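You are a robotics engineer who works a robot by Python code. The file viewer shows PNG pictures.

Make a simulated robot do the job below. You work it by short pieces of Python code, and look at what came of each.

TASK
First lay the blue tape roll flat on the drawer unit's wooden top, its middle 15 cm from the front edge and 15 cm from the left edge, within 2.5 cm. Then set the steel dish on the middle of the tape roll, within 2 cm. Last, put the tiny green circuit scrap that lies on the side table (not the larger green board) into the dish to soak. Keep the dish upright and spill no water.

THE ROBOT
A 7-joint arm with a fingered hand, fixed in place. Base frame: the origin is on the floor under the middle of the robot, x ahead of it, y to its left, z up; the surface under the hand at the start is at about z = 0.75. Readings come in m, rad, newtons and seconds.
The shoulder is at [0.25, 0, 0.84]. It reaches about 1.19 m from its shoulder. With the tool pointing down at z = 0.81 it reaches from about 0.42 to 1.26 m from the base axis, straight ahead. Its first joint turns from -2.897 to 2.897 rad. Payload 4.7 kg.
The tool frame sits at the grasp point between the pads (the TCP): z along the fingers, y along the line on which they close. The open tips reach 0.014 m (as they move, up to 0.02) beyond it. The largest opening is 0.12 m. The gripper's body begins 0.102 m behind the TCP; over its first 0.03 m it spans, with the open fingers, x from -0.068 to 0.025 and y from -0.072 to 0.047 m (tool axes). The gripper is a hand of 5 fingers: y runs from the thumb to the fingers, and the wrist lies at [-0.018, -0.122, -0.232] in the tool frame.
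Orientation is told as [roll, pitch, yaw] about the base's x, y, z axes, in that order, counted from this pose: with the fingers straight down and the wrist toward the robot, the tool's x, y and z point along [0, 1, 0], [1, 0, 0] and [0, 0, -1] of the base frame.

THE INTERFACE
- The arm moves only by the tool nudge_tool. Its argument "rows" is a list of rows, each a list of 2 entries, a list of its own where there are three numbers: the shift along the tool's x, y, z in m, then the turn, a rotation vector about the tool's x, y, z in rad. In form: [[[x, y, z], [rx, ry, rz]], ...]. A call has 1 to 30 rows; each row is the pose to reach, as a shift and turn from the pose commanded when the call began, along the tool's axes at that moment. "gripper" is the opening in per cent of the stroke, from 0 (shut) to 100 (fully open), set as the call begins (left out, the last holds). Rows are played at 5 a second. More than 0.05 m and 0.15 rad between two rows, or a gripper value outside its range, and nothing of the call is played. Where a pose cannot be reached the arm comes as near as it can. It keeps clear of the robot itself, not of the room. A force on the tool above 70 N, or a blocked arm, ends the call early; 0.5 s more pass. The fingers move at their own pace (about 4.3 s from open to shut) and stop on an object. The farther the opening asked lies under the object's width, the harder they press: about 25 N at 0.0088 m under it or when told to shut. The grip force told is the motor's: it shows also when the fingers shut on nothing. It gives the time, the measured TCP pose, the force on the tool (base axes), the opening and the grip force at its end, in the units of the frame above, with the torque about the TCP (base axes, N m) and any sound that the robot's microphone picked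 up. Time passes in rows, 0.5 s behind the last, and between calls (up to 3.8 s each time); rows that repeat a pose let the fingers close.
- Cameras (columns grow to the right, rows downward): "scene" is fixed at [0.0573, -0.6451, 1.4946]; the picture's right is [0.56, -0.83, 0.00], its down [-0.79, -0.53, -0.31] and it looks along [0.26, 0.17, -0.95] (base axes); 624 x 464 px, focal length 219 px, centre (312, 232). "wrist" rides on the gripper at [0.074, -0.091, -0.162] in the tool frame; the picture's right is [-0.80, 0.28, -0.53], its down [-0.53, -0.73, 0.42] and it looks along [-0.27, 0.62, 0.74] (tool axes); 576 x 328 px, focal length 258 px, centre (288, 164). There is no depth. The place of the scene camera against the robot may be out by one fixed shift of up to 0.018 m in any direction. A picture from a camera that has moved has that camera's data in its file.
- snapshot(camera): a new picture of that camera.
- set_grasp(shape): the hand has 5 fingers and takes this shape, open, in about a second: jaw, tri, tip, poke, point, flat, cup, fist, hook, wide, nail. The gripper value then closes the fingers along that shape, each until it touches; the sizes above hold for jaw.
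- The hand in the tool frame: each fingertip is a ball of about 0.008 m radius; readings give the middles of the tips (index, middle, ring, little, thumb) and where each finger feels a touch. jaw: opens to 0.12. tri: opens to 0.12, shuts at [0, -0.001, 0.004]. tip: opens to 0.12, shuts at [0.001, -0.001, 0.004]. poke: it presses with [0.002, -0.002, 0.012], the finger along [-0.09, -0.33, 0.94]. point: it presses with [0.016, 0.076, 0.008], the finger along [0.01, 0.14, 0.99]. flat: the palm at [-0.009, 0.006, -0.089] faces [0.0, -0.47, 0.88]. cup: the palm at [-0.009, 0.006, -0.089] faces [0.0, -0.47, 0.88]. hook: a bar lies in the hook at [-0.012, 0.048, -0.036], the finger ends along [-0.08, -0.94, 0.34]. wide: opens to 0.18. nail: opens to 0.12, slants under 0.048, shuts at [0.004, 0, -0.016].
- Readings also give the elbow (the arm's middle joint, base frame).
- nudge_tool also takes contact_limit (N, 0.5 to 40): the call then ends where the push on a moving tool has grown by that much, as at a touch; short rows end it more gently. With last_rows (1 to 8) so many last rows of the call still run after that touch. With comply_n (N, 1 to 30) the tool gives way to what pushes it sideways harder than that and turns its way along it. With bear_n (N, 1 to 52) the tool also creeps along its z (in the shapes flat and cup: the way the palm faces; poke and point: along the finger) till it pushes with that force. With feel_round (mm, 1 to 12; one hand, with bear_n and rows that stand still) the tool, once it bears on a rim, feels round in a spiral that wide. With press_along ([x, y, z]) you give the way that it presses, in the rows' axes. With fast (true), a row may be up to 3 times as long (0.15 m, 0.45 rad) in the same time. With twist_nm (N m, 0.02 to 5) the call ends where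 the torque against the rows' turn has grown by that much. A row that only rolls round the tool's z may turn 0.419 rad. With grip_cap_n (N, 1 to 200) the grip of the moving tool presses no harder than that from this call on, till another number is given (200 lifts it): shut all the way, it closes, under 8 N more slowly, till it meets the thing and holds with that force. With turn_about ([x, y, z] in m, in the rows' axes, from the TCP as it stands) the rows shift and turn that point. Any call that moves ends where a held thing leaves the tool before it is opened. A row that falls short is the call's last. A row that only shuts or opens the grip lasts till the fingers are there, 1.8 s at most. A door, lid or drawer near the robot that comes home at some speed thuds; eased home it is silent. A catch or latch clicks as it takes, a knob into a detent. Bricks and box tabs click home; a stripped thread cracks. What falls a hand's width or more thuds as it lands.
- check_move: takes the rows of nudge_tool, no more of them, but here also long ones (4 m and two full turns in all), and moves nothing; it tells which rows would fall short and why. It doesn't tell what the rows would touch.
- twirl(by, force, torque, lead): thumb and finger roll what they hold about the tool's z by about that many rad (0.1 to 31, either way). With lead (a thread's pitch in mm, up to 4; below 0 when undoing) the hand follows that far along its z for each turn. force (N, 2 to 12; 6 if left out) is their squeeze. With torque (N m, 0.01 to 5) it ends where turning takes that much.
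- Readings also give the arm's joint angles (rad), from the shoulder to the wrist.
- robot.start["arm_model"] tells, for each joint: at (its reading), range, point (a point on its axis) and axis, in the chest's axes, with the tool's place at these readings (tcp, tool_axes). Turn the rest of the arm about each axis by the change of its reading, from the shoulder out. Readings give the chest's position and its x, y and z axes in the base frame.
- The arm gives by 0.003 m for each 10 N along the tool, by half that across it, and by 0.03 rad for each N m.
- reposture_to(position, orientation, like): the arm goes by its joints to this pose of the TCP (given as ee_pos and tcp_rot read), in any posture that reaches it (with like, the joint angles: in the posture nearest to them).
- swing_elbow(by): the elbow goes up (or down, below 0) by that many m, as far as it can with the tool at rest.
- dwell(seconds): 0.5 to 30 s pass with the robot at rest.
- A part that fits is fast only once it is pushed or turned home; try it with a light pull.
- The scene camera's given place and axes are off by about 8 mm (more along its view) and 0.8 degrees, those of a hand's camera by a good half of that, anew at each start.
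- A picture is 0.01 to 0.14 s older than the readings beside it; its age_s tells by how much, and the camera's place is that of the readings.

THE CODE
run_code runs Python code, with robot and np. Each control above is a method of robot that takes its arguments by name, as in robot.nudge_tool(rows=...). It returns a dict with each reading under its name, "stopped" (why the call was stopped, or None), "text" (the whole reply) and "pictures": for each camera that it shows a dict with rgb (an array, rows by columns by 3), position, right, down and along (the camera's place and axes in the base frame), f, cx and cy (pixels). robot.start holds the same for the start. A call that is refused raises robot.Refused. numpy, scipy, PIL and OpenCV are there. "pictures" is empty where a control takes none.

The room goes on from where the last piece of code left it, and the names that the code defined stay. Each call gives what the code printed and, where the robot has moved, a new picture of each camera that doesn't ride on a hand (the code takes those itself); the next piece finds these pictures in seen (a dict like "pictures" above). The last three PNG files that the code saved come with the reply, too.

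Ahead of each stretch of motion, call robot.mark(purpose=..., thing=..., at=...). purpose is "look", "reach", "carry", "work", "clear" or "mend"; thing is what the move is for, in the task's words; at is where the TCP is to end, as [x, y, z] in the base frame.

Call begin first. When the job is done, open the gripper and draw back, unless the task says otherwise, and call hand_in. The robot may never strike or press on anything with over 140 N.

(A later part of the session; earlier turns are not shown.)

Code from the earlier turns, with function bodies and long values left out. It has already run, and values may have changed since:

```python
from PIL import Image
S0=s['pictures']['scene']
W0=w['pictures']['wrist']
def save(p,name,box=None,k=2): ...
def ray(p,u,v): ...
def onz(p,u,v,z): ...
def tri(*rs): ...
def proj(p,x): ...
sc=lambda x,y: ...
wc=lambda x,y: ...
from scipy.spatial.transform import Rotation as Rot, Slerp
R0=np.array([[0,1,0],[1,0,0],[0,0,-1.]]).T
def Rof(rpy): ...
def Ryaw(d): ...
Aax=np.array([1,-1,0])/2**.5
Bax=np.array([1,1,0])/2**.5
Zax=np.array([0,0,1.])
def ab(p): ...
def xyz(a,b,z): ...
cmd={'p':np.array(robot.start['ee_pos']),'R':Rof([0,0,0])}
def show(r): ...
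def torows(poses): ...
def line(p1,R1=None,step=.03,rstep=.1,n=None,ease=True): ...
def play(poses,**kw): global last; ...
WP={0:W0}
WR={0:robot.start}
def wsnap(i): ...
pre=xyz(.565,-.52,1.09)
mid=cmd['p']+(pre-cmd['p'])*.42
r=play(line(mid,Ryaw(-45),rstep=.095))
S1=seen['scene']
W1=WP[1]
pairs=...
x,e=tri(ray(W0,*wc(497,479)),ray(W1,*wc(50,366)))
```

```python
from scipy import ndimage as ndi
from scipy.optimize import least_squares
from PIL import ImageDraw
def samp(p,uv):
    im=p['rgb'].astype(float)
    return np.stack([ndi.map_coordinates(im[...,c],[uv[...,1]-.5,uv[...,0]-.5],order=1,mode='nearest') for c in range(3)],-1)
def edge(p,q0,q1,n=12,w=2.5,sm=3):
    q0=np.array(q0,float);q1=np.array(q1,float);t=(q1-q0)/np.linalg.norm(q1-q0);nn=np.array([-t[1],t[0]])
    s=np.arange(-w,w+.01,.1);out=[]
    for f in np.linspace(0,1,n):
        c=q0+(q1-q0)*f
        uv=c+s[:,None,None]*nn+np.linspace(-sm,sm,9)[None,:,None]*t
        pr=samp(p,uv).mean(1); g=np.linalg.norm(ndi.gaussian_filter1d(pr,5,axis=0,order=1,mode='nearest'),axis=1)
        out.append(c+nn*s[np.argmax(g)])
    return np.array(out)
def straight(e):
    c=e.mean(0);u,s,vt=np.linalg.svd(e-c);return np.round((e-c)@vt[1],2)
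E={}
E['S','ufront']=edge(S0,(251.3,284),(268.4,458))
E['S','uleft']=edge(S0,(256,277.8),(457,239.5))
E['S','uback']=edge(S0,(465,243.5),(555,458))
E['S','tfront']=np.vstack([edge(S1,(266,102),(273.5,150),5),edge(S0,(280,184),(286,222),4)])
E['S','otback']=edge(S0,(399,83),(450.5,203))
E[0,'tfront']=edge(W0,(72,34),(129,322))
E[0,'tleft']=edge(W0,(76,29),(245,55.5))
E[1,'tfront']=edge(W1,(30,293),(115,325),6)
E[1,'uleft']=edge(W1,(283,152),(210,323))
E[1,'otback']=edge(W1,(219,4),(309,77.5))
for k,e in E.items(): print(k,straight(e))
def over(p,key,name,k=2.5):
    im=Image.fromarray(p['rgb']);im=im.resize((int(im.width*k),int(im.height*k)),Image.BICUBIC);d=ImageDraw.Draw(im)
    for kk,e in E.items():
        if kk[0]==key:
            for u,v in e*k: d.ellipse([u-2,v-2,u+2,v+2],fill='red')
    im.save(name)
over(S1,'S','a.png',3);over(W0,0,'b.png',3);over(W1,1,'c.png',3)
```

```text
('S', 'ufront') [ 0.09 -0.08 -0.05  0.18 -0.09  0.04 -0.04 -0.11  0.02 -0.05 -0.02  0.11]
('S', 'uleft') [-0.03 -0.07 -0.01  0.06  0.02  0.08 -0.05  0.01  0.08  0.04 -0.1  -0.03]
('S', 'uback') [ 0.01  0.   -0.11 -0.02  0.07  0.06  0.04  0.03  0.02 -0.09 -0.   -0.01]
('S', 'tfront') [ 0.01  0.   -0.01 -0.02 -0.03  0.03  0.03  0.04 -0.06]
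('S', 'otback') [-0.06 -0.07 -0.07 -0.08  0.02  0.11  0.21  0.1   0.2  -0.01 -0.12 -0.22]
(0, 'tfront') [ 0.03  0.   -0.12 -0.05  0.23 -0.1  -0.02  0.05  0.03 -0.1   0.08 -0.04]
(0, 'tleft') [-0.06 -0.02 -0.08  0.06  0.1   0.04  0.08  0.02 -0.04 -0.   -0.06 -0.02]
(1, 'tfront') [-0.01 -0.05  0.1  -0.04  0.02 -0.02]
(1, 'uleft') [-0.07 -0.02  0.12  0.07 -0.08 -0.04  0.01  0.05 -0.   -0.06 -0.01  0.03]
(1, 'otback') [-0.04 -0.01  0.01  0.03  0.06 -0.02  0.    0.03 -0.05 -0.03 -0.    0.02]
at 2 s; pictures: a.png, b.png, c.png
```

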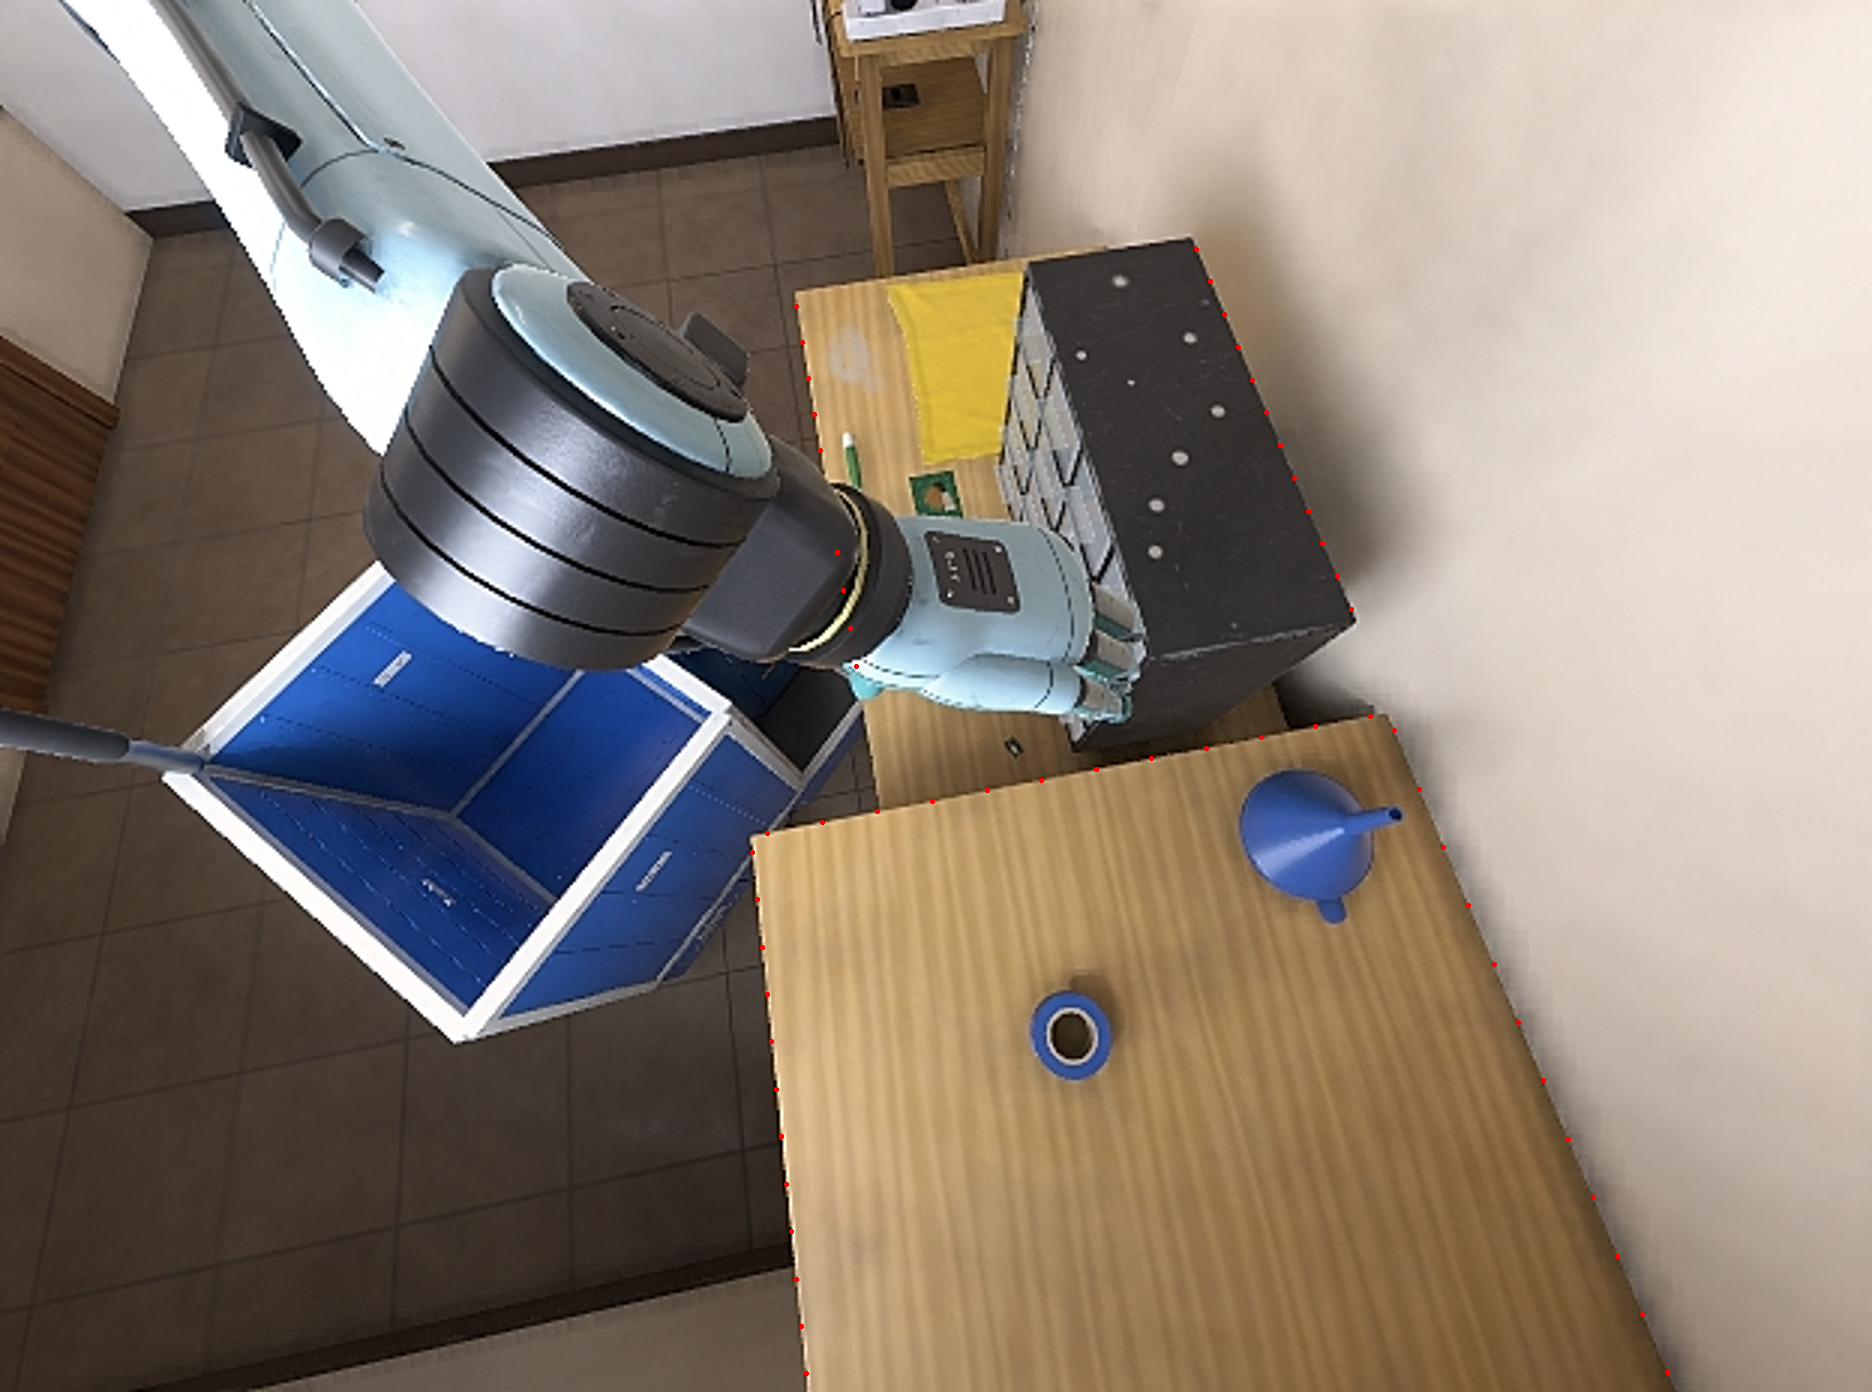

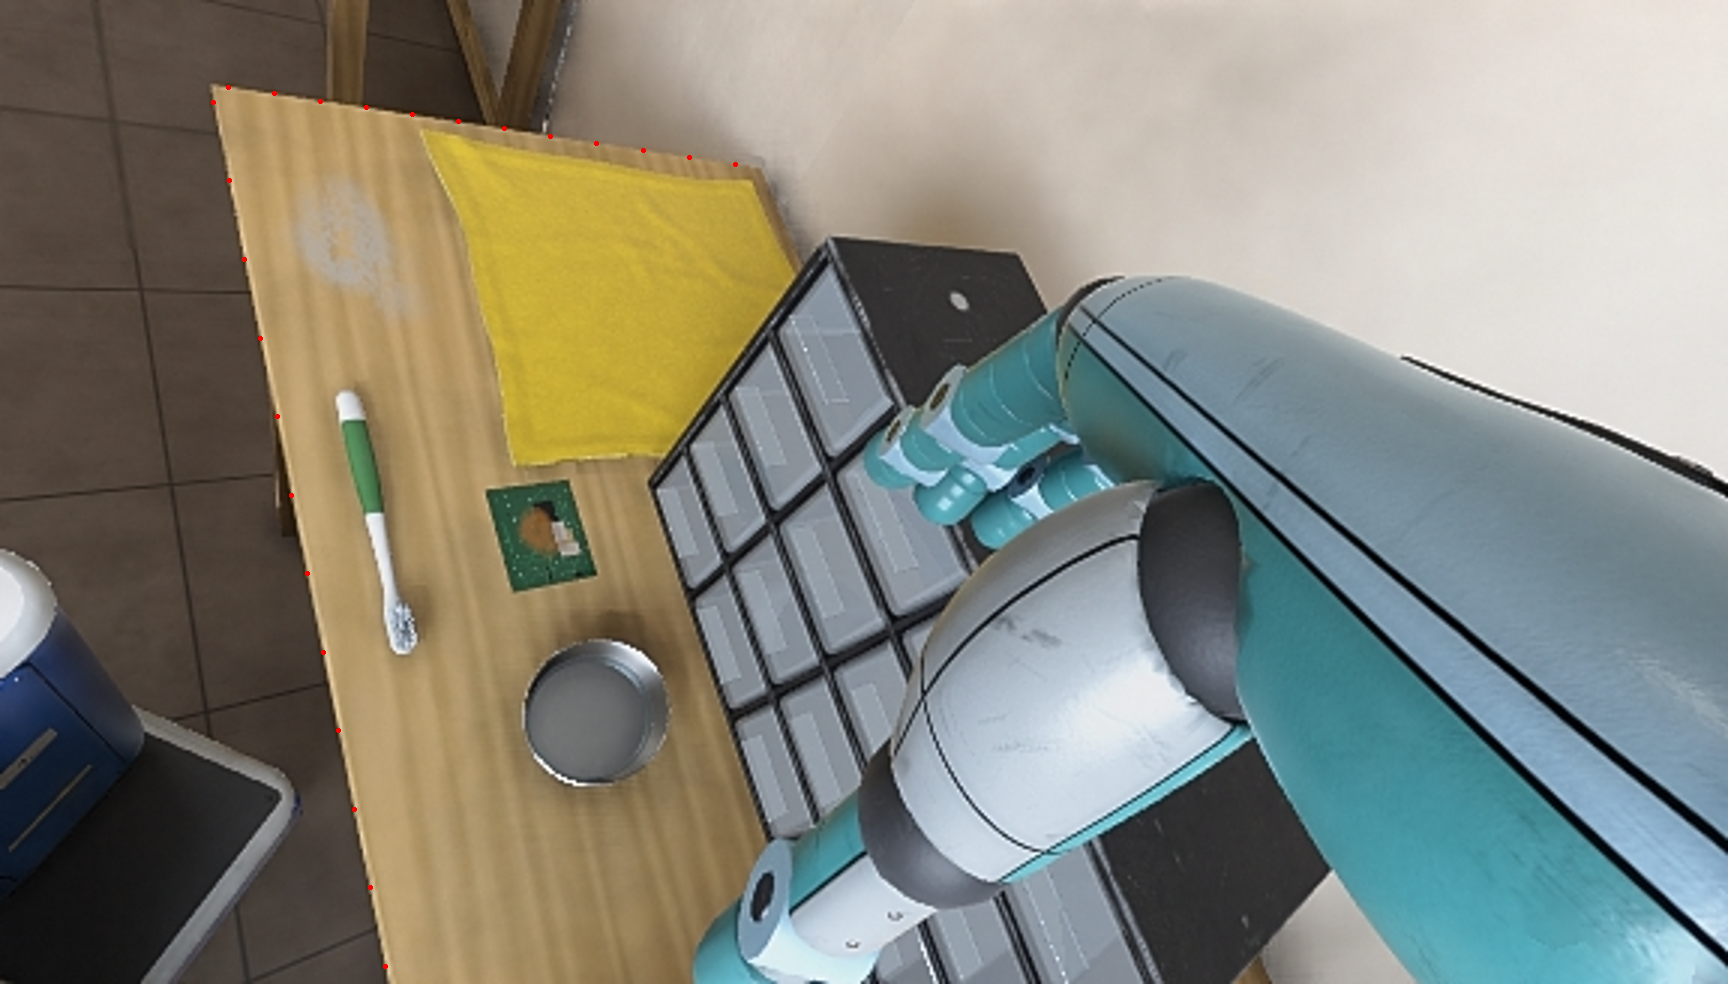

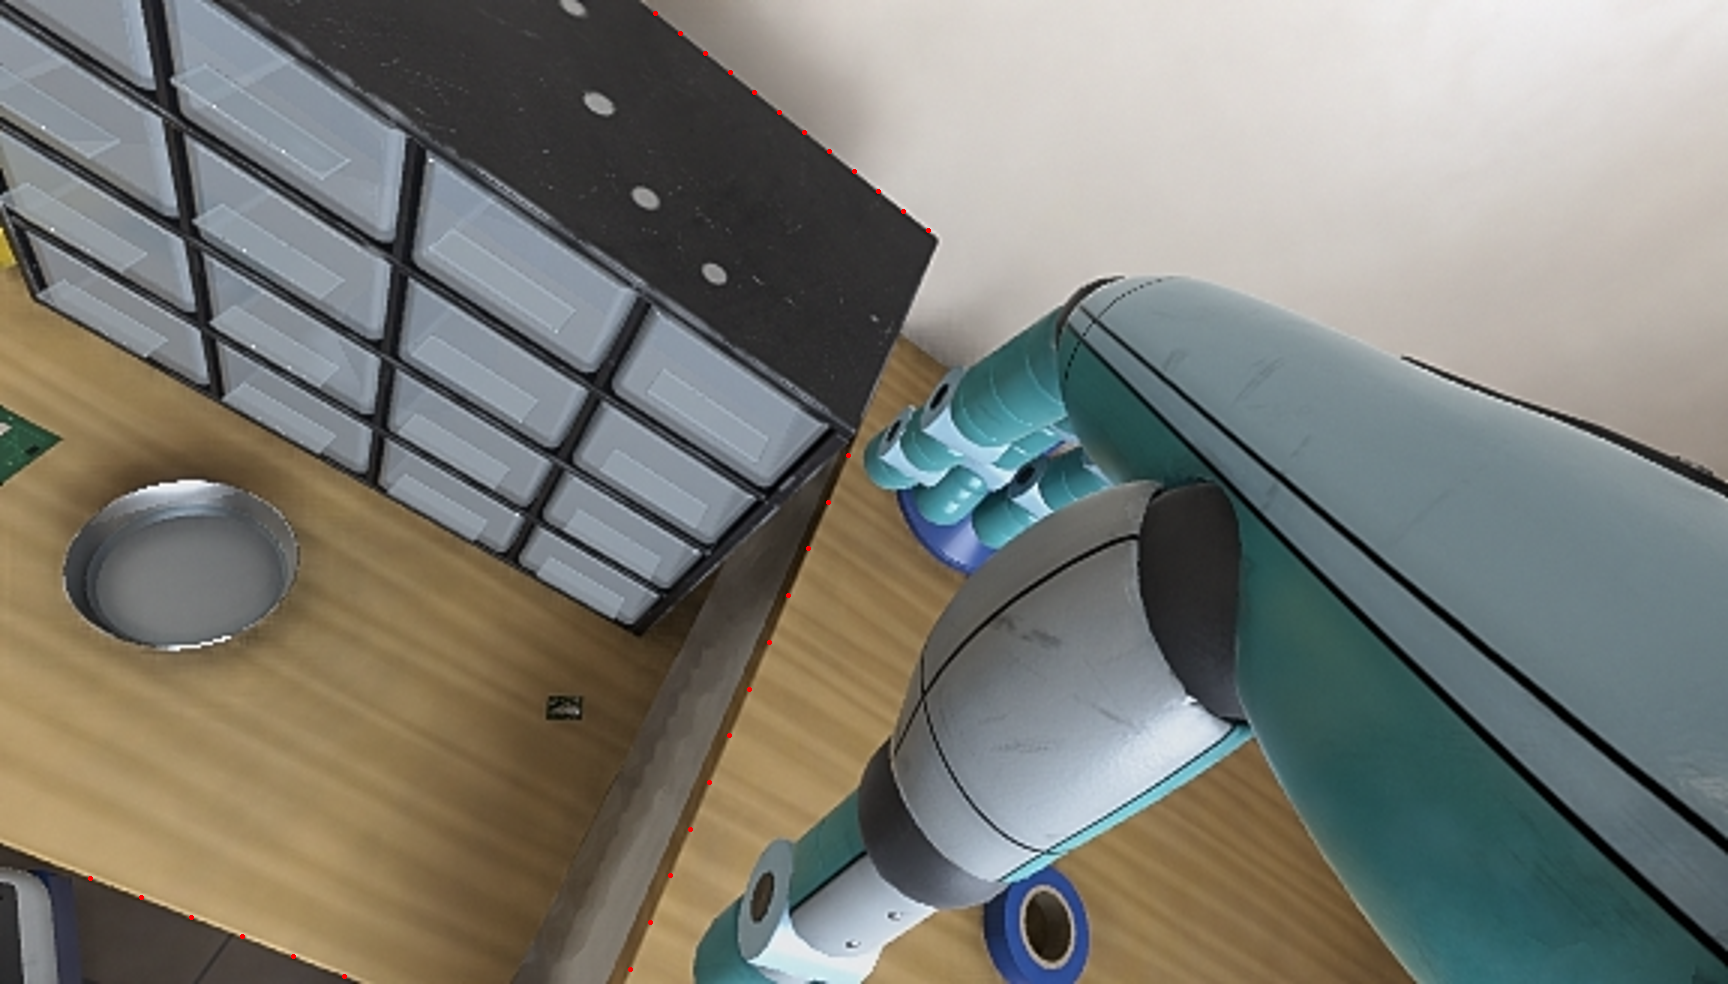

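```python
k3=lambda x,y:(x/3,y/3)
E['S','tleft']=edge(S1,k3(810,290),k3(1060,253),8)
PT={
'tc':{'S':k3(796,292),0:k3(212,85.5)},
'b1':{'S':sc(266,494),0:k3(486,489)},'b2':{'S':sc(338,484),0:k3(569,480)},
'b3':{'S':sc(356,568),0:(150+49.4,190+1.5),1:(190/9,130+148/9)},'b4':{'S':sc(283,580),0:(150+21,190+7.5)},
'obL':{0:k3(649,484),1:k3(34,299)},'obR':{'S':sc(543,952),1:k3(639,635)},
'otL':{'S':sc(465,138),0:k3(830,237)},'otLB':{'S':sc(737,96),0:k3(1019,254)},
'otRB':{'S':sc(1011,735),1:k3(939,240)},
'd0':{'S':sc(616,168),0:k3(959,300.5)},'d1':{'S':sc(675,620),1:k3(714.5,274)},'d2':{'S':sc(678,542),1:k3(646,198)},'d3':{'S':sc(716,463),1:k3(599,104)},'d4':{'S':sc(779,385),1:k3(572,5)},'d5':{'S':sc(808,742),1:k3(874,318)},
'scrap':{'S':(295+43.1,170+79),1:(168+484/24,220+383/24)},
}
def circ_edge(p,c,rx,ry=None,rot=0,angs=None,w=2):
    ry=ry or rx; out=[]
    for t in (np.radians(angs) if angs is not None else np.linspace(0,2*np.pi,24,endpoint=False)):
        Q=np.array([[np.cos(rot),-np.sin(rot)],[np.sin(rot),np.cos(rot)]])
        q=np.array(c)+Q@[rx*np.cos(t),ry*np.sin(t)]; tt=Q@[-rx*np.sin(t),ry*np.cos(t)];tt/=np.linalg.norm(tt)
        out.append(edge(p,q,q+tt*.01,1,w,.7)[0])
    return np.array(out)
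C={}
C['S','dish']=np.array([(295+x/10,170+y/10) for x,y in [(100,245),(135,165),(235,118),(320,160),(358,235),(320,320),(215,360),(135,320)]])
C[0,'dish']=np.array([(150+x/10,190+y/10) for x,y in [(243,480),(310,312),(495,232),(660,302),(737,465),(672,635),(470,718),(305,645)]])
C[1,'dish']=np.array([(x/9,130+y/9) for x,y in [(190,560),(290,370),(570,268),(800,345),(897,495),(790,675),(520,780),(280,705)]])
C['S','tape']=np.array([(325+x/14,315+y/14) for x,y in [(268,405),(440,222),(580,280),(637,440),(590,570),(465,630),(330,565)]])
C[1,'tape']=np.array([(310+x/14,270+y/14) for x,y in [(352,490),(375,370),(620,310),(710,445),(745,600),(705,770),(400,700)]])
C['S','core']=np.array([(325+x/14,315+y/14) for x,y in [(345,415),(445,302),(530,345),(563,435),(535,515),(460,548),(380,510),(372,335)]])
C[1,'core']=np.array([(310+x/14,270+y/14) for x,y in [(430,510),(460,400),(530,363),(620,425),(668,570),(640,690),(575,728),(478,660)]])
P={'th':0.,'ua':.35,'ub':-.32,'ubk':.93,'uz':.9,'ta':.456,'tb':.49,'tz':.75,'tht':0.,'oz':1.04,
 'dish_a':.58,'dish_b':-.04,'dish_z':.78,'dish_r':.048,'tape_a':.58,'tape_b':-.53,'tape_z':.92,'tape_r':.03,'core_r':.018}
for i in range(6): P['s%d'%i]=0.;P['w%d'%i]=0.
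P['sf']=0.;P['wf']=0.
PRI={**{'s%d'%i:(0,.012) for i in range(3)},**{'s%d'%i:(0,.012) for i in range(3,6)},**{'w%d'%i:(0,.004) for i in range(3)},**{'w%d'%i:(0,.007) for i in range(3,6)},'sf':(0,.004),'wf':(0,.004),'tz':(.75,.01)}
def cam(k,P):
    p=S0 if k=='S' else WP[k]; n='s' if k=='S' else 'w'
    M=np.stack([p['right'],p['down'],p['along']],1)
    pos=p['position']+M@np.array([P[n+str(i)] for i in range(3)])
    M=M@Rot.from_rotvec([P[n+str(i)] for i in range(3,6)]).as_matrix()
    if k!='S' and 'n%s_0'%k in P:
        pos=pos+np.array([P['n%s_%d'%(k,i)] for i in range(3)]); M=Rot.from_rotvec([P['n%s_%d'%(k,i)] for i in range(3,6)]).as_matrix()@M
    return dict(p,position=pos,right=M[:,0],down=M[:,1],along=M[:,2],f=p['f']*(1+P[n+'f']))
def addcam(k):
    for i in range(6): P['n%s_%d'%(k,i)]=0.;PRI['n%s_%d'%(k,i)]=(0,.0005 if i<3 else .0015)
addcam(0);addcam(1)
ZOF={'tc':('tz',0),'obL':('tz',0),'obR':('tz',0),'scrap':('tz',.002),**{'b%d'%i:('tz',.0016) for i in range(1,5)},**{k:('oz',0) for k in ['otL','otLB','otRB','d0','d1','d2','d3','d4','d5']}}
def addpts():
    for n,o in PT.items():
        if n+'_a' in P: continue
        x=ab(tri(*[ray(cam(k,P),*uv) for k,uv in o.items()])[0]); P[n+'_a'],P[n+'_b']=x[:2]
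        if n not in ZOF: P[n+'_z']=x[2]
addpts()
def pt(n,P): return xyz(P[n+'_a'],P[n+'_b'],P[ZOF[n][0]]+ZOF[n][1] if n in ZOF else P[n+'_z'])
def lines(P):
    da=lambda t:xyz(np.cos(t),np.sin(t),0); db=lambda t:xyz(-np.sin(t),np.cos(t),0)
    u=xyz(P['ua'],P['ub'],P['uz'])
    return {'ufront':(u,db(P['th'])),'uleft':(u,da(P['th'])),'uback':(xyz(P['ubk'],P['ub'],P['uz']),db(P['th'])),
      'tfront':(pt('tc',P),db(P['tht'])),'tleft':(pt('tc',P),da(P['tht'])),'otback':(pt('otLB',P),pt('otRB',P)-pt('otLB',P))}
CD={'dish':('dish','dish_z','dish_r'),'tape':('tape','tape_z','tape_r'),'core':('tape','tape_z','core_r')}
def resid(P,det=False):
    cs={k:cam(k,P) for k in ['S']+list(WP)};out={}
    for n,o in PT.items():
        for k,uv in o.items(): out['p',n,k]=(proj(cs[k],pt(n,P))-uv)/.4
    L=lines(P)
    for (k,n),e in E.items():
        c=cs[k];x,d=L[n];nn=np.cross(x-c['position'],d);l=np.array([nn@c['right'],nn@c['down'],nn@c['along']]);l/=np.linalg.norm(l[:2])
        out['l',n,k]=((e[:,0]-c['cx'])*l[0]+(e[:,1]-c['cy'])*l[1]+c['f']*l[2])/.5
    for (k,n),e in C.items():
        c=cs[k];nm,zk,rk=CD[n];ce=xyz(P[nm+'_a'],P[nm+'_b'],P[zk])
        d=c['along']+np.outer((e[:,0]-c['cx'])/c['f'],c['right'])+np.outer((e[:,1]-c['cy'])/c['f'],c['down'])
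        t=(ce[2]-c['position'][2])/d[:,2];x=c['position']+d*t[:,None]
        out['c',n,k]=(np.linalg.norm(x-ce,axis=1)-P[rk])*c['f']/t/.6
    for n,(m,s) in PRI.items(): out['pri',n]=np.array([(P[n]-m)/s])
    return out if det else np.concatenate(list(out.values()))
def solve(pr=None):
    ks=list(P); f=lambda x:resid(dict(zip(ks,x)))
    s=least_squares(f,[P[k] for k in ks],loss='soft_l1',f_scale=2,x_scale=.01); P.update(zip(ks,s.x))
    sd=np.sqrt(np.abs(np.diag(np.linalg.pinv(s.jac.T@s.jac))))
    print('cost',s.cost,len(s.fun))
    print('; '.join('%s %.4f±%.4f'%(k,P[k],e) for k,e in zip(ks,sd) if k[0]!='n' and (pr is None or k.startswith(pr))))
    print({k:np.round(v,1) for k,v in resid(P,True).items() if np.abs(v).max()>2})
solve()
```

```text
cost 25.640547014689783 270
th -0.0039±0.0064; ua 0.3396±0.0022; ub -0.3170±0.0025; ubk 0.9517±0.0097; uz 0.8916±0.0067; ta 0.5226±0.0000; tb 0.5697±0.0000; tz 0.7459±0.0084; tht -0.0048±0.0064; oz 1.0477±0.0049; dish_a 0.5879±0.0044; dish_b -0.0391±0.0035; dish_z 0.7757±0.0086; dish_r 0.0472±0.0008; tape_a 0.5808±0.0045; tape_b -0.5270±0.0056; tape_z 0.9113±0.0065; tape_r 0.0311±0.0006; core_r 0.0189±0.0004; s0 -0.0036±0.0039; w0 0.0022±0.0028; s1 -0.0015±0.0030; w1 0.0009±0.0027; s2 -0.0016±0.0061; w2 0.0004±0.0031; s3 0.0035±0.0026; w3 0.0089±0.0044; s4 -0.0021±0.0038; w4 0.0032±0.0035; s5 0.0018±0.0062; w5 0.0015±0.0048; sf -0.0002±0.0038; wf 0.0016±0.0035; tc_a 0.4541±0.0051; tc_b 0.5014±0.0111; b1_a 0.5646±0.0044; b1_b 0.1414±0.0057; b2_a 0.6240±0.0052; b2_b 0.1400±0.0058; b3_a 0.6231±0.0049; b3_b 0.0596±0.0047; b4_a 0.5634±0.0042; b4_b 0.0605±0.0046; obL_a 0.6861±0.0059; obL_b 0.1295±0.0058; obR_a 0.6854±0.0056; obR_b -0.2701±0.0030; otL_a 0.6853±0.0058; otL_b 0.1274±0.0057; otLB_a 0.8425±0.0081; otLB_b 0.1271±0.0062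; otRB_a 0.8398±0.0079; otRB_b -0.2718±0.0037; d0_a 0.7618±0.0069; d0_b 0.0883±0.0054; d1_a 0.7107±0.0059; d1_b -0.1861±0.0029; d2_a 0.7245±0.0061; d2_b -0.1460±0.0031; d3_a 0.7562±0.0066; d3_b -0.1064±0.0034; d4_a 0.8020±0.0073; d4_b -0.0673±0.0039; d5_a 0.7504±0.0065; d5_b -0.2569±0.0032; scrap_a 0.6165±0.0046; scrap_b -0.2505±0.0026
{('l', 'tleft', 'S'): array([-0.4, -0.2, -0.5, -0.5, -0.6, -0.8,  2.5,  2.5])}
at 2 s; pictures: none, as the robot has not moved
```

```python
E['S','tleft']=E['S','tleft'][:6]
pre=xyz(.58,-.524,.975)
robot.mark(purpose='reach',thing='blue tape roll',at=list(map(float,xyz(.58,-.524,.912))))
r=robot.set_grasp(shape='tri'); print(r['fingertips'])
r=play(line(pre,Ryaw(-50),step=.03),gripper=75)
print(r['text'])
save(wsnap(2),'w.png',k=3); addcam(2)
print(proj(cam(2,P),xyz(P['tape_a'],P['tape_b'],P['tape_z']))*3)
```

```text
[[0.0108, 0.0681, 0.0047], [-0.0093, 0.068, 0.0052], [-0.0298, -0.0105, -0.0606], [-0.0429, -0.0114, -0.0678], [0.0001, -0.0693, 0.002]]
{'stopped': None, 'clock': 5.7, 'ee_pos': [0.0402, -0.7813, 0.9745], 'tcp_rot': [0.0, -0.004, -0.87], 'wrist_force': [-0.3, 0.2, 0.9], 'wrist_torque': [-0.01, -0.03, -0.01], 'finger_gap': 0.0881, 'finger_force': 0.0} ab [ 0.5809 -0.524   0.9745]
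clock: 5.7
ee_pos: [0.0402, -0.7813, 0.9745]
tcp_rot: [0.0, -0.004, -0.87]
wrist_force: [-0.3, 0.2, 0.9]
wrist_torque: [-0.01, -0.03, -0.01]
finger_gap: 0.0881
finger_force: 0.0
shape: tri
fingertips: [[0.0097, 0.0526, 0.0048], [-0.0098, 0.053, 0.0044], [-0.0293, -0.0077, -0.0665], [-0.0438, -0.0088, -0.0742], [0.0005, -0.0554, 0.0028]]
joint angles: [1.981, 0.623, 0.047, 0.988, 0.613, 1.227, -1.246]
elbow: [0.1208, -0.2981, 1.2046]
joints allow a turn about the tool's z of: [2.793, -0.698]
chest position: [0.2505, -0.0003, 0.839]
chest axes: [[1.0, 0.0, 0.0], [0.0, 1.0, 0.0002], [0.0, -0.0002, 1.0]]
[749.709  716.4753]
at 6 s; pictures: scene, w.png
```

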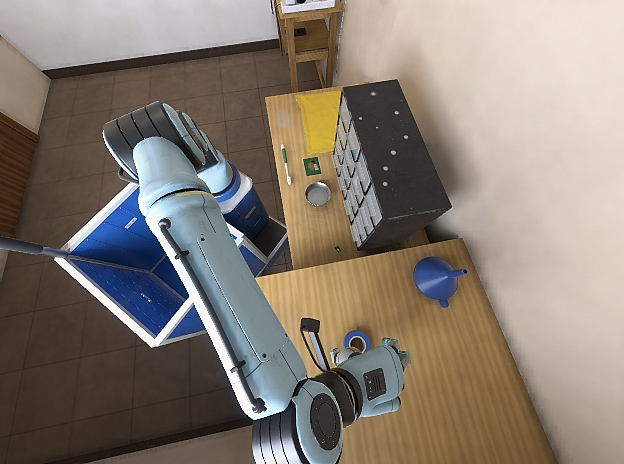

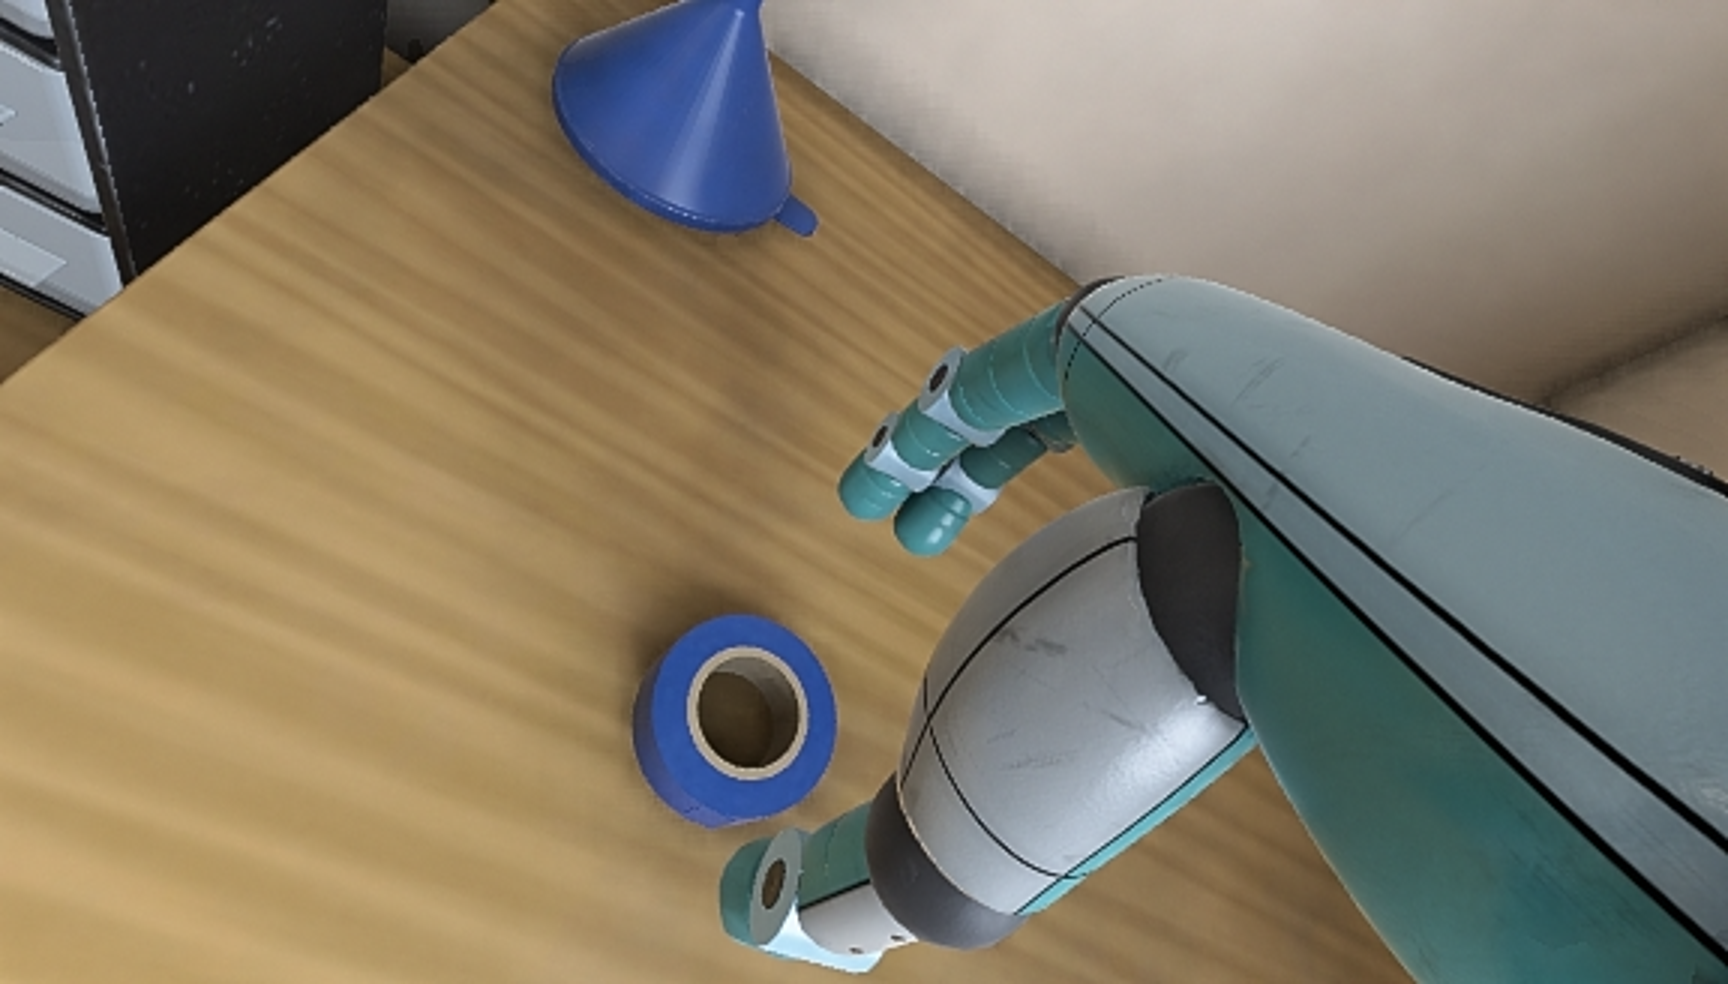

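```python
W2=WP[2];S2=seen['scene']
E[2,'uleft']=edge(W2,k3(15,372),k3(480,12))
E[2,'uback']=edge(W2,k3(790,64),k3(1065,275),8)
C[2,'core']=np.array([k3(*q) for q in [(692,708),(706,667),(744,652),(786,672),(803,716),(789,758),(751,775),(709,753)]])
C[2,'tape']=np.vstack([circ_edge(W2,k3(744,716),93/3,102/3,angs=[-140,-120,-90,-60,-30,0,30,55]),[k3(650,712),k3(677,783)]])
CD['tapebot']=('tape','uz','tape_r')
C[2,'tapebot']=np.array([k3(*q) for q in [(633,730),(640,768),(663,803),(695,823)]])
solve(('u','t','s','w','dish','th'))
c=cam(2,P); R=Rof(last['tcp_rot'])
im=Image.fromarray(W2['rgb']).crop((200,140,340,328)).resize((140*7,188*7),Image.BICUBIC);d=ImageDraw.Draw(im)
def dot(uv,col='red',r=2): u,v=(np.array(uv)-[200,140])*7; d.ellipse([u-r,v-r,u+r,v+r],outline=col)
for t in last['fingertips']:
    x=np.array(last['ee_pos'])+R@t; dot(proj(c,x),r=7*c['f']*.008/((x-c['position'])@c['along']))
for t in np.linspace(0,6.28,40):
    for z,rr,col in ((P['tape_z'],P['tape_r'],'red'),(P['tape_z'],P['core_r'],'red'),(P['uz'],P['tape_r'],'yellow')):
        dot(proj(c,xyz(P['tape_a']+rr*np.cos(t),P['tape_b']+rr*np.sin(t),z)),col)
im.save('a.png')
```

```text
cost 24.38351067132002 316
th 0.0001±0.0042; ua 0.3394±0.0018; ub -0.3166±0.0016; ubk 0.9489±0.0035; uz 0.8932±0.0038; ta 0.4303±0.0000; tb 0.5227±0.0000; tz 0.7481±0.0046; tht -0.0000±0.0042; dish_a 0.5858±0.0028; dish_b -0.0388±0.0024; dish_z 0.7778±0.0053; dish_r 0.0470±0.0005; tape_a 0.5812±0.0023; tape_b -0.5253±0.0022; tape_z 0.9121±0.0039; tape_r 0.0312±0.0003; s0 -0.0017±0.0027; w0 0.0016±0.0026; s1 -0.0032±0.0025; w1 0.0019±0.0024; s2 -0.0017±0.0042; w2 0.0000±0.0030; s3 0.0027±0.0022; w3 0.0122±0.0023; s4 -0.0066±0.0036; w4 0.0013±0.0026; s5 -0.0006±0.0039; w5 -0.0010±0.0033; sf 0.0009±0.0038; wf 0.0006±0.0031; tc_a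 0.4501±0.0038; tc_b 0.4999±0.0051; scrap_a 0.6152±0.0026; scrap_b -0.2493±0.0022
{}
at 6 s; pictures: a.png
```

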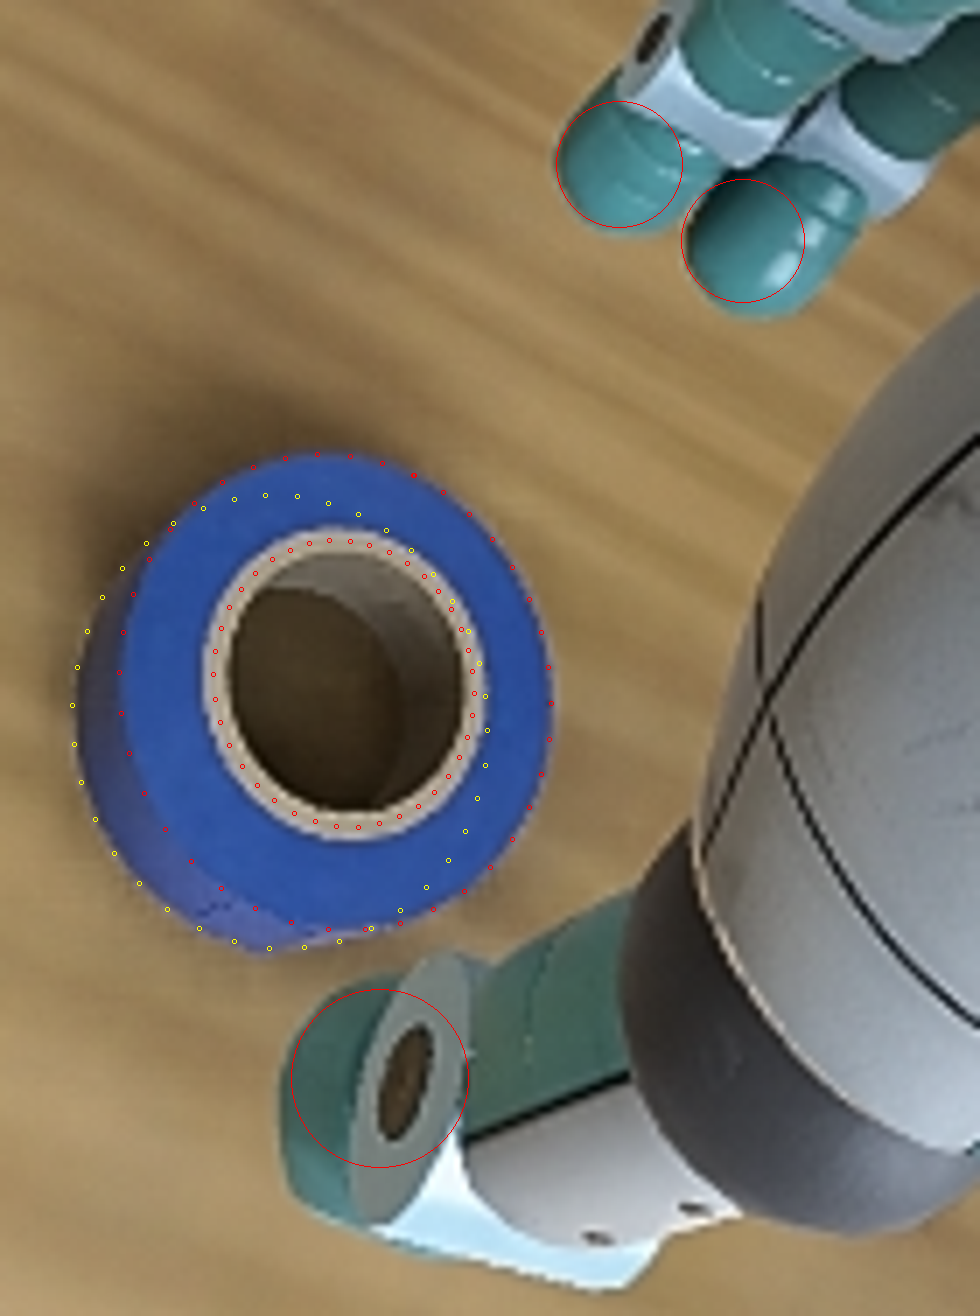

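```python
PRI['tz']=(.75,.003)
g=xyz(.5815,-.525,.9115)
robot.mark(purpose='reach',thing='blue tape roll',at=list(map(float,g)))
r=play(line(g,n=8,ease=False),contact_limit=4)
if not r['stopped']:
    hold=lambda n:[(cmd['p'].copy(),cmd['R'].copy())]*n
    r=play(hold(1),gripper=35,grip_cap_n=10)
print(r['text'])
save(wsnap(3),'w.png',k=3)
```

```text
{'stopped': "stopped in row 8: the force on the tool changed by as much as was asked; the commanded pose now lies on the row's line, as far along as the tool got", 'clock': 8.7, 'ee_pos': [0.0405, -0.7829, 0.928], 'tcp_rot': [0.0, -0.007, -0.87], 'wrist_force': [0.5, 0.3, 2.1], 'wrist_torque': [-0.04, -0.09, 0.01], 'finger_gap': 0.088, 'finger_force': 0.1} ab [ 0.5822 -0.525   0.928 ]
clock: 8.7
ee_pos: [0.0405, -0.7829, 0.928]
tcp_rot: [0.0, -0.007, -0.87]
wrist_force: [0.5, 0.3, 2.1]
wrist_torque: [-0.04, -0.09, 0.01]
finger_gap: 0.088
finger_force: 0.1
shape: tri
fingertips: [[0.011, 0.0531, 0.0048], [-0.0098, 0.053, 0.0044], [-0.0293, -0.0077, -0.0665], [-0.0438, -0.0088, -0.0742], [0.0005, -0.0554, 0.0028]]
touch: [[0.0159, 0.0574, 0.0137], -, -, -, -]
joint angles: [1.981, 0.606, 0.099, 1.054, 0.642, 1.143, -1.312]
elbow: [0.1176, -0.3032, 1.1973]
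joints allow a turn about the tool's z of: [2.967, -0.873]
chest position: [0.2505, -0.0002, 0.839]
chest axes: [[1.0, 0.0, 0.0], [0.0, 1.0, 0.0001], [0.0, -0.0001, 1.0]]
stopped in row 8: the force on the tool changed by as much as was asked; the commanded pose now lies on the row's line, as far along as the tool got
at 9 s; pictures: scene, w.png
```

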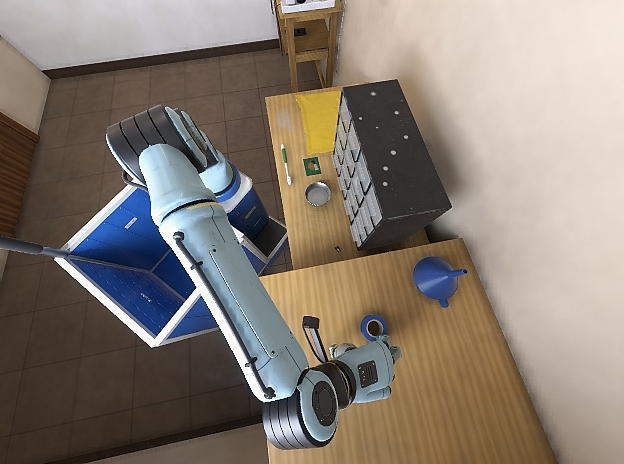

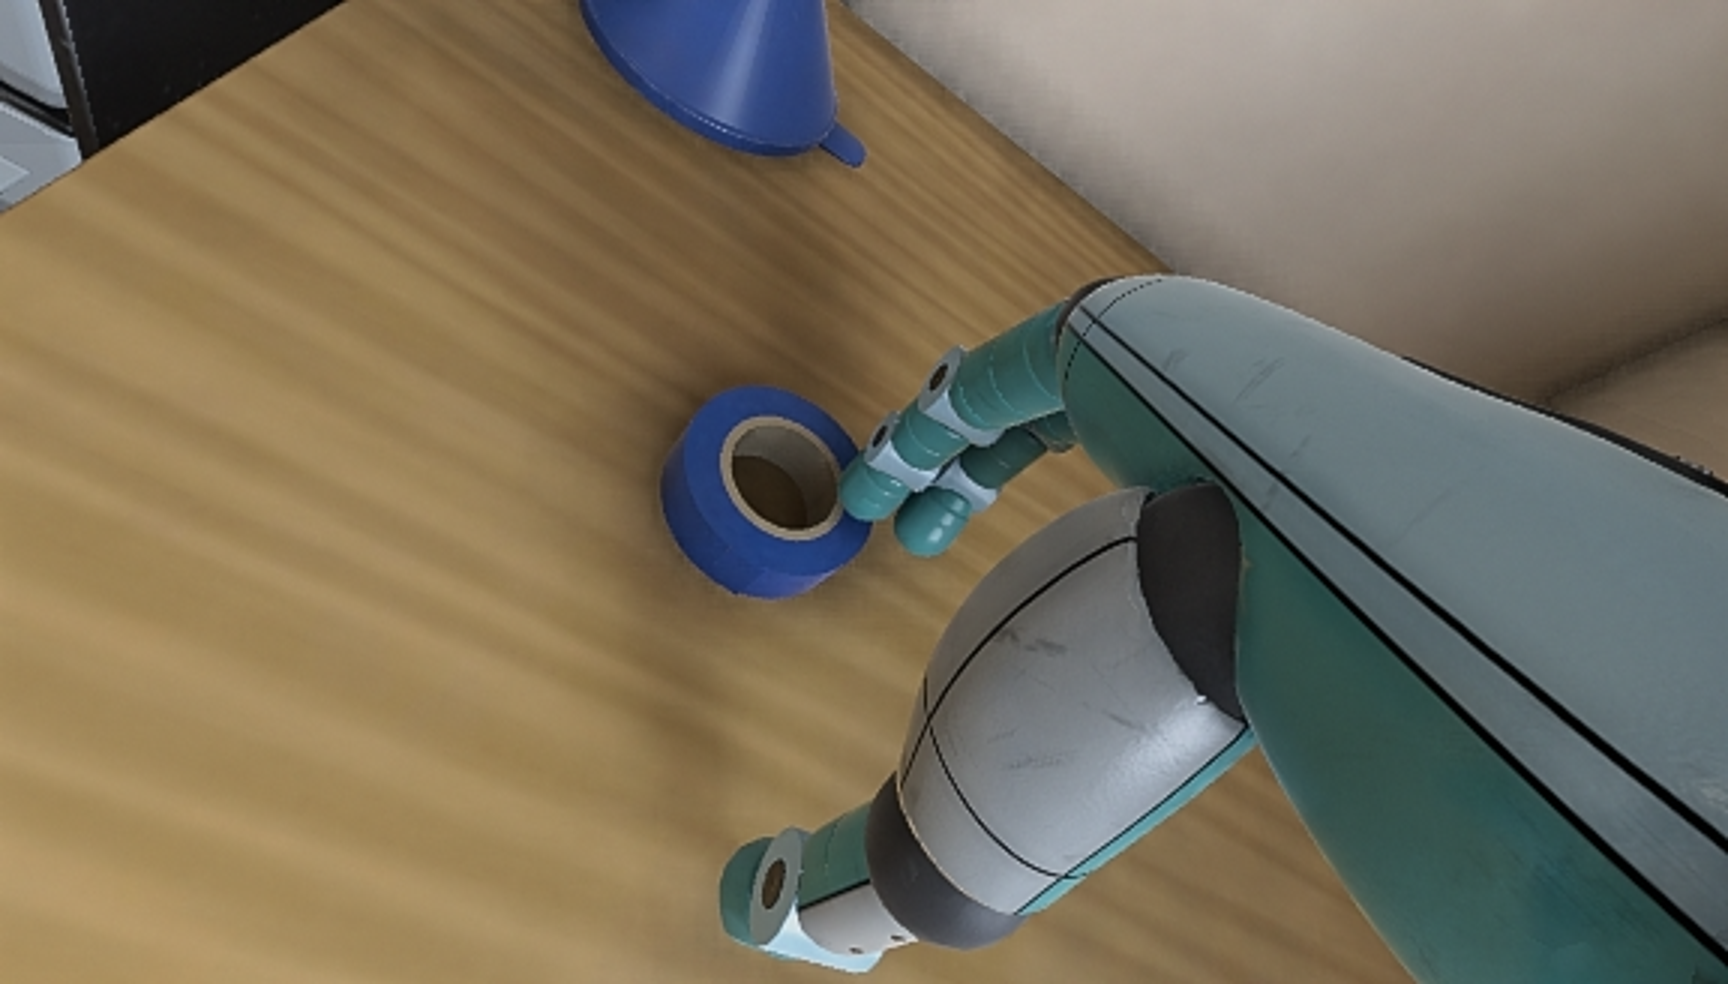

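```python
hold=lambda n:[(cmd['p'].copy(),cmd['R'].copy())]*n
W3=WP[3];S3=seen['scene'];addcam(3)
PRI['tape_z']=(.9143,.0015)
E[3,'uleft']=edge(W3,k3(15,205),k3(330,9),8)
E[3,'uback']=edge(W3,k3(860,17),k3(1150,256),8)
P['tp2_a']=.63;P['tp2_b']=-.49
CD['core2']=('tp2','tape_z','core_r');CD['tape2']=('tp2','tape_z','tape_r')
C[3,'core2']=np.array([k3(*q) for q in [(726,463),(737,433),(768,421),(812,438),(836,472),(828,522),(799,534),(752,512)]])
solve(('u','tape','tp2','tz','dish','scrap'))
print(ab(onz(cam('S',P),375,327.5,P['tape_z'])))
s=robot.snapshot(camera='scene')['pictures']['scene']; w=robot.snapshot(camera='wrist')['pictures']['wrist']
print(np.abs(w['rgb'].astype(float)-W3['rgb']).mean())
save(s,'a.png',(260,140,480,380),5)
```

```text
cost 26.809718684408534 347
ua 0.3395±0.0018; ub -0.3164±0.0016; ubk 0.9479±0.0031; uz 0.8953±0.0015; tz 0.7501±0.0022; dish_a 0.5855±0.0026; dish_b -0.0390±0.0023; dish_z 0.7799±0.0037; dish_r 0.0469±0.0004; tape_a 0.5809±0.0022; tape_b -0.5247±0.0022; tape_z 0.9141±0.0013; tape_r 0.0312±0.0002; scrap_a 0.6148±0.0023; scrap_b -0.2492±0.0022; tp2_a 0.6322±0.0024; tp2_b -0.4969±0.0023
{}
[ 0.6331 -0.4949  0.9141]
13.01048371160795
at 9 s; pictures: a.png
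```

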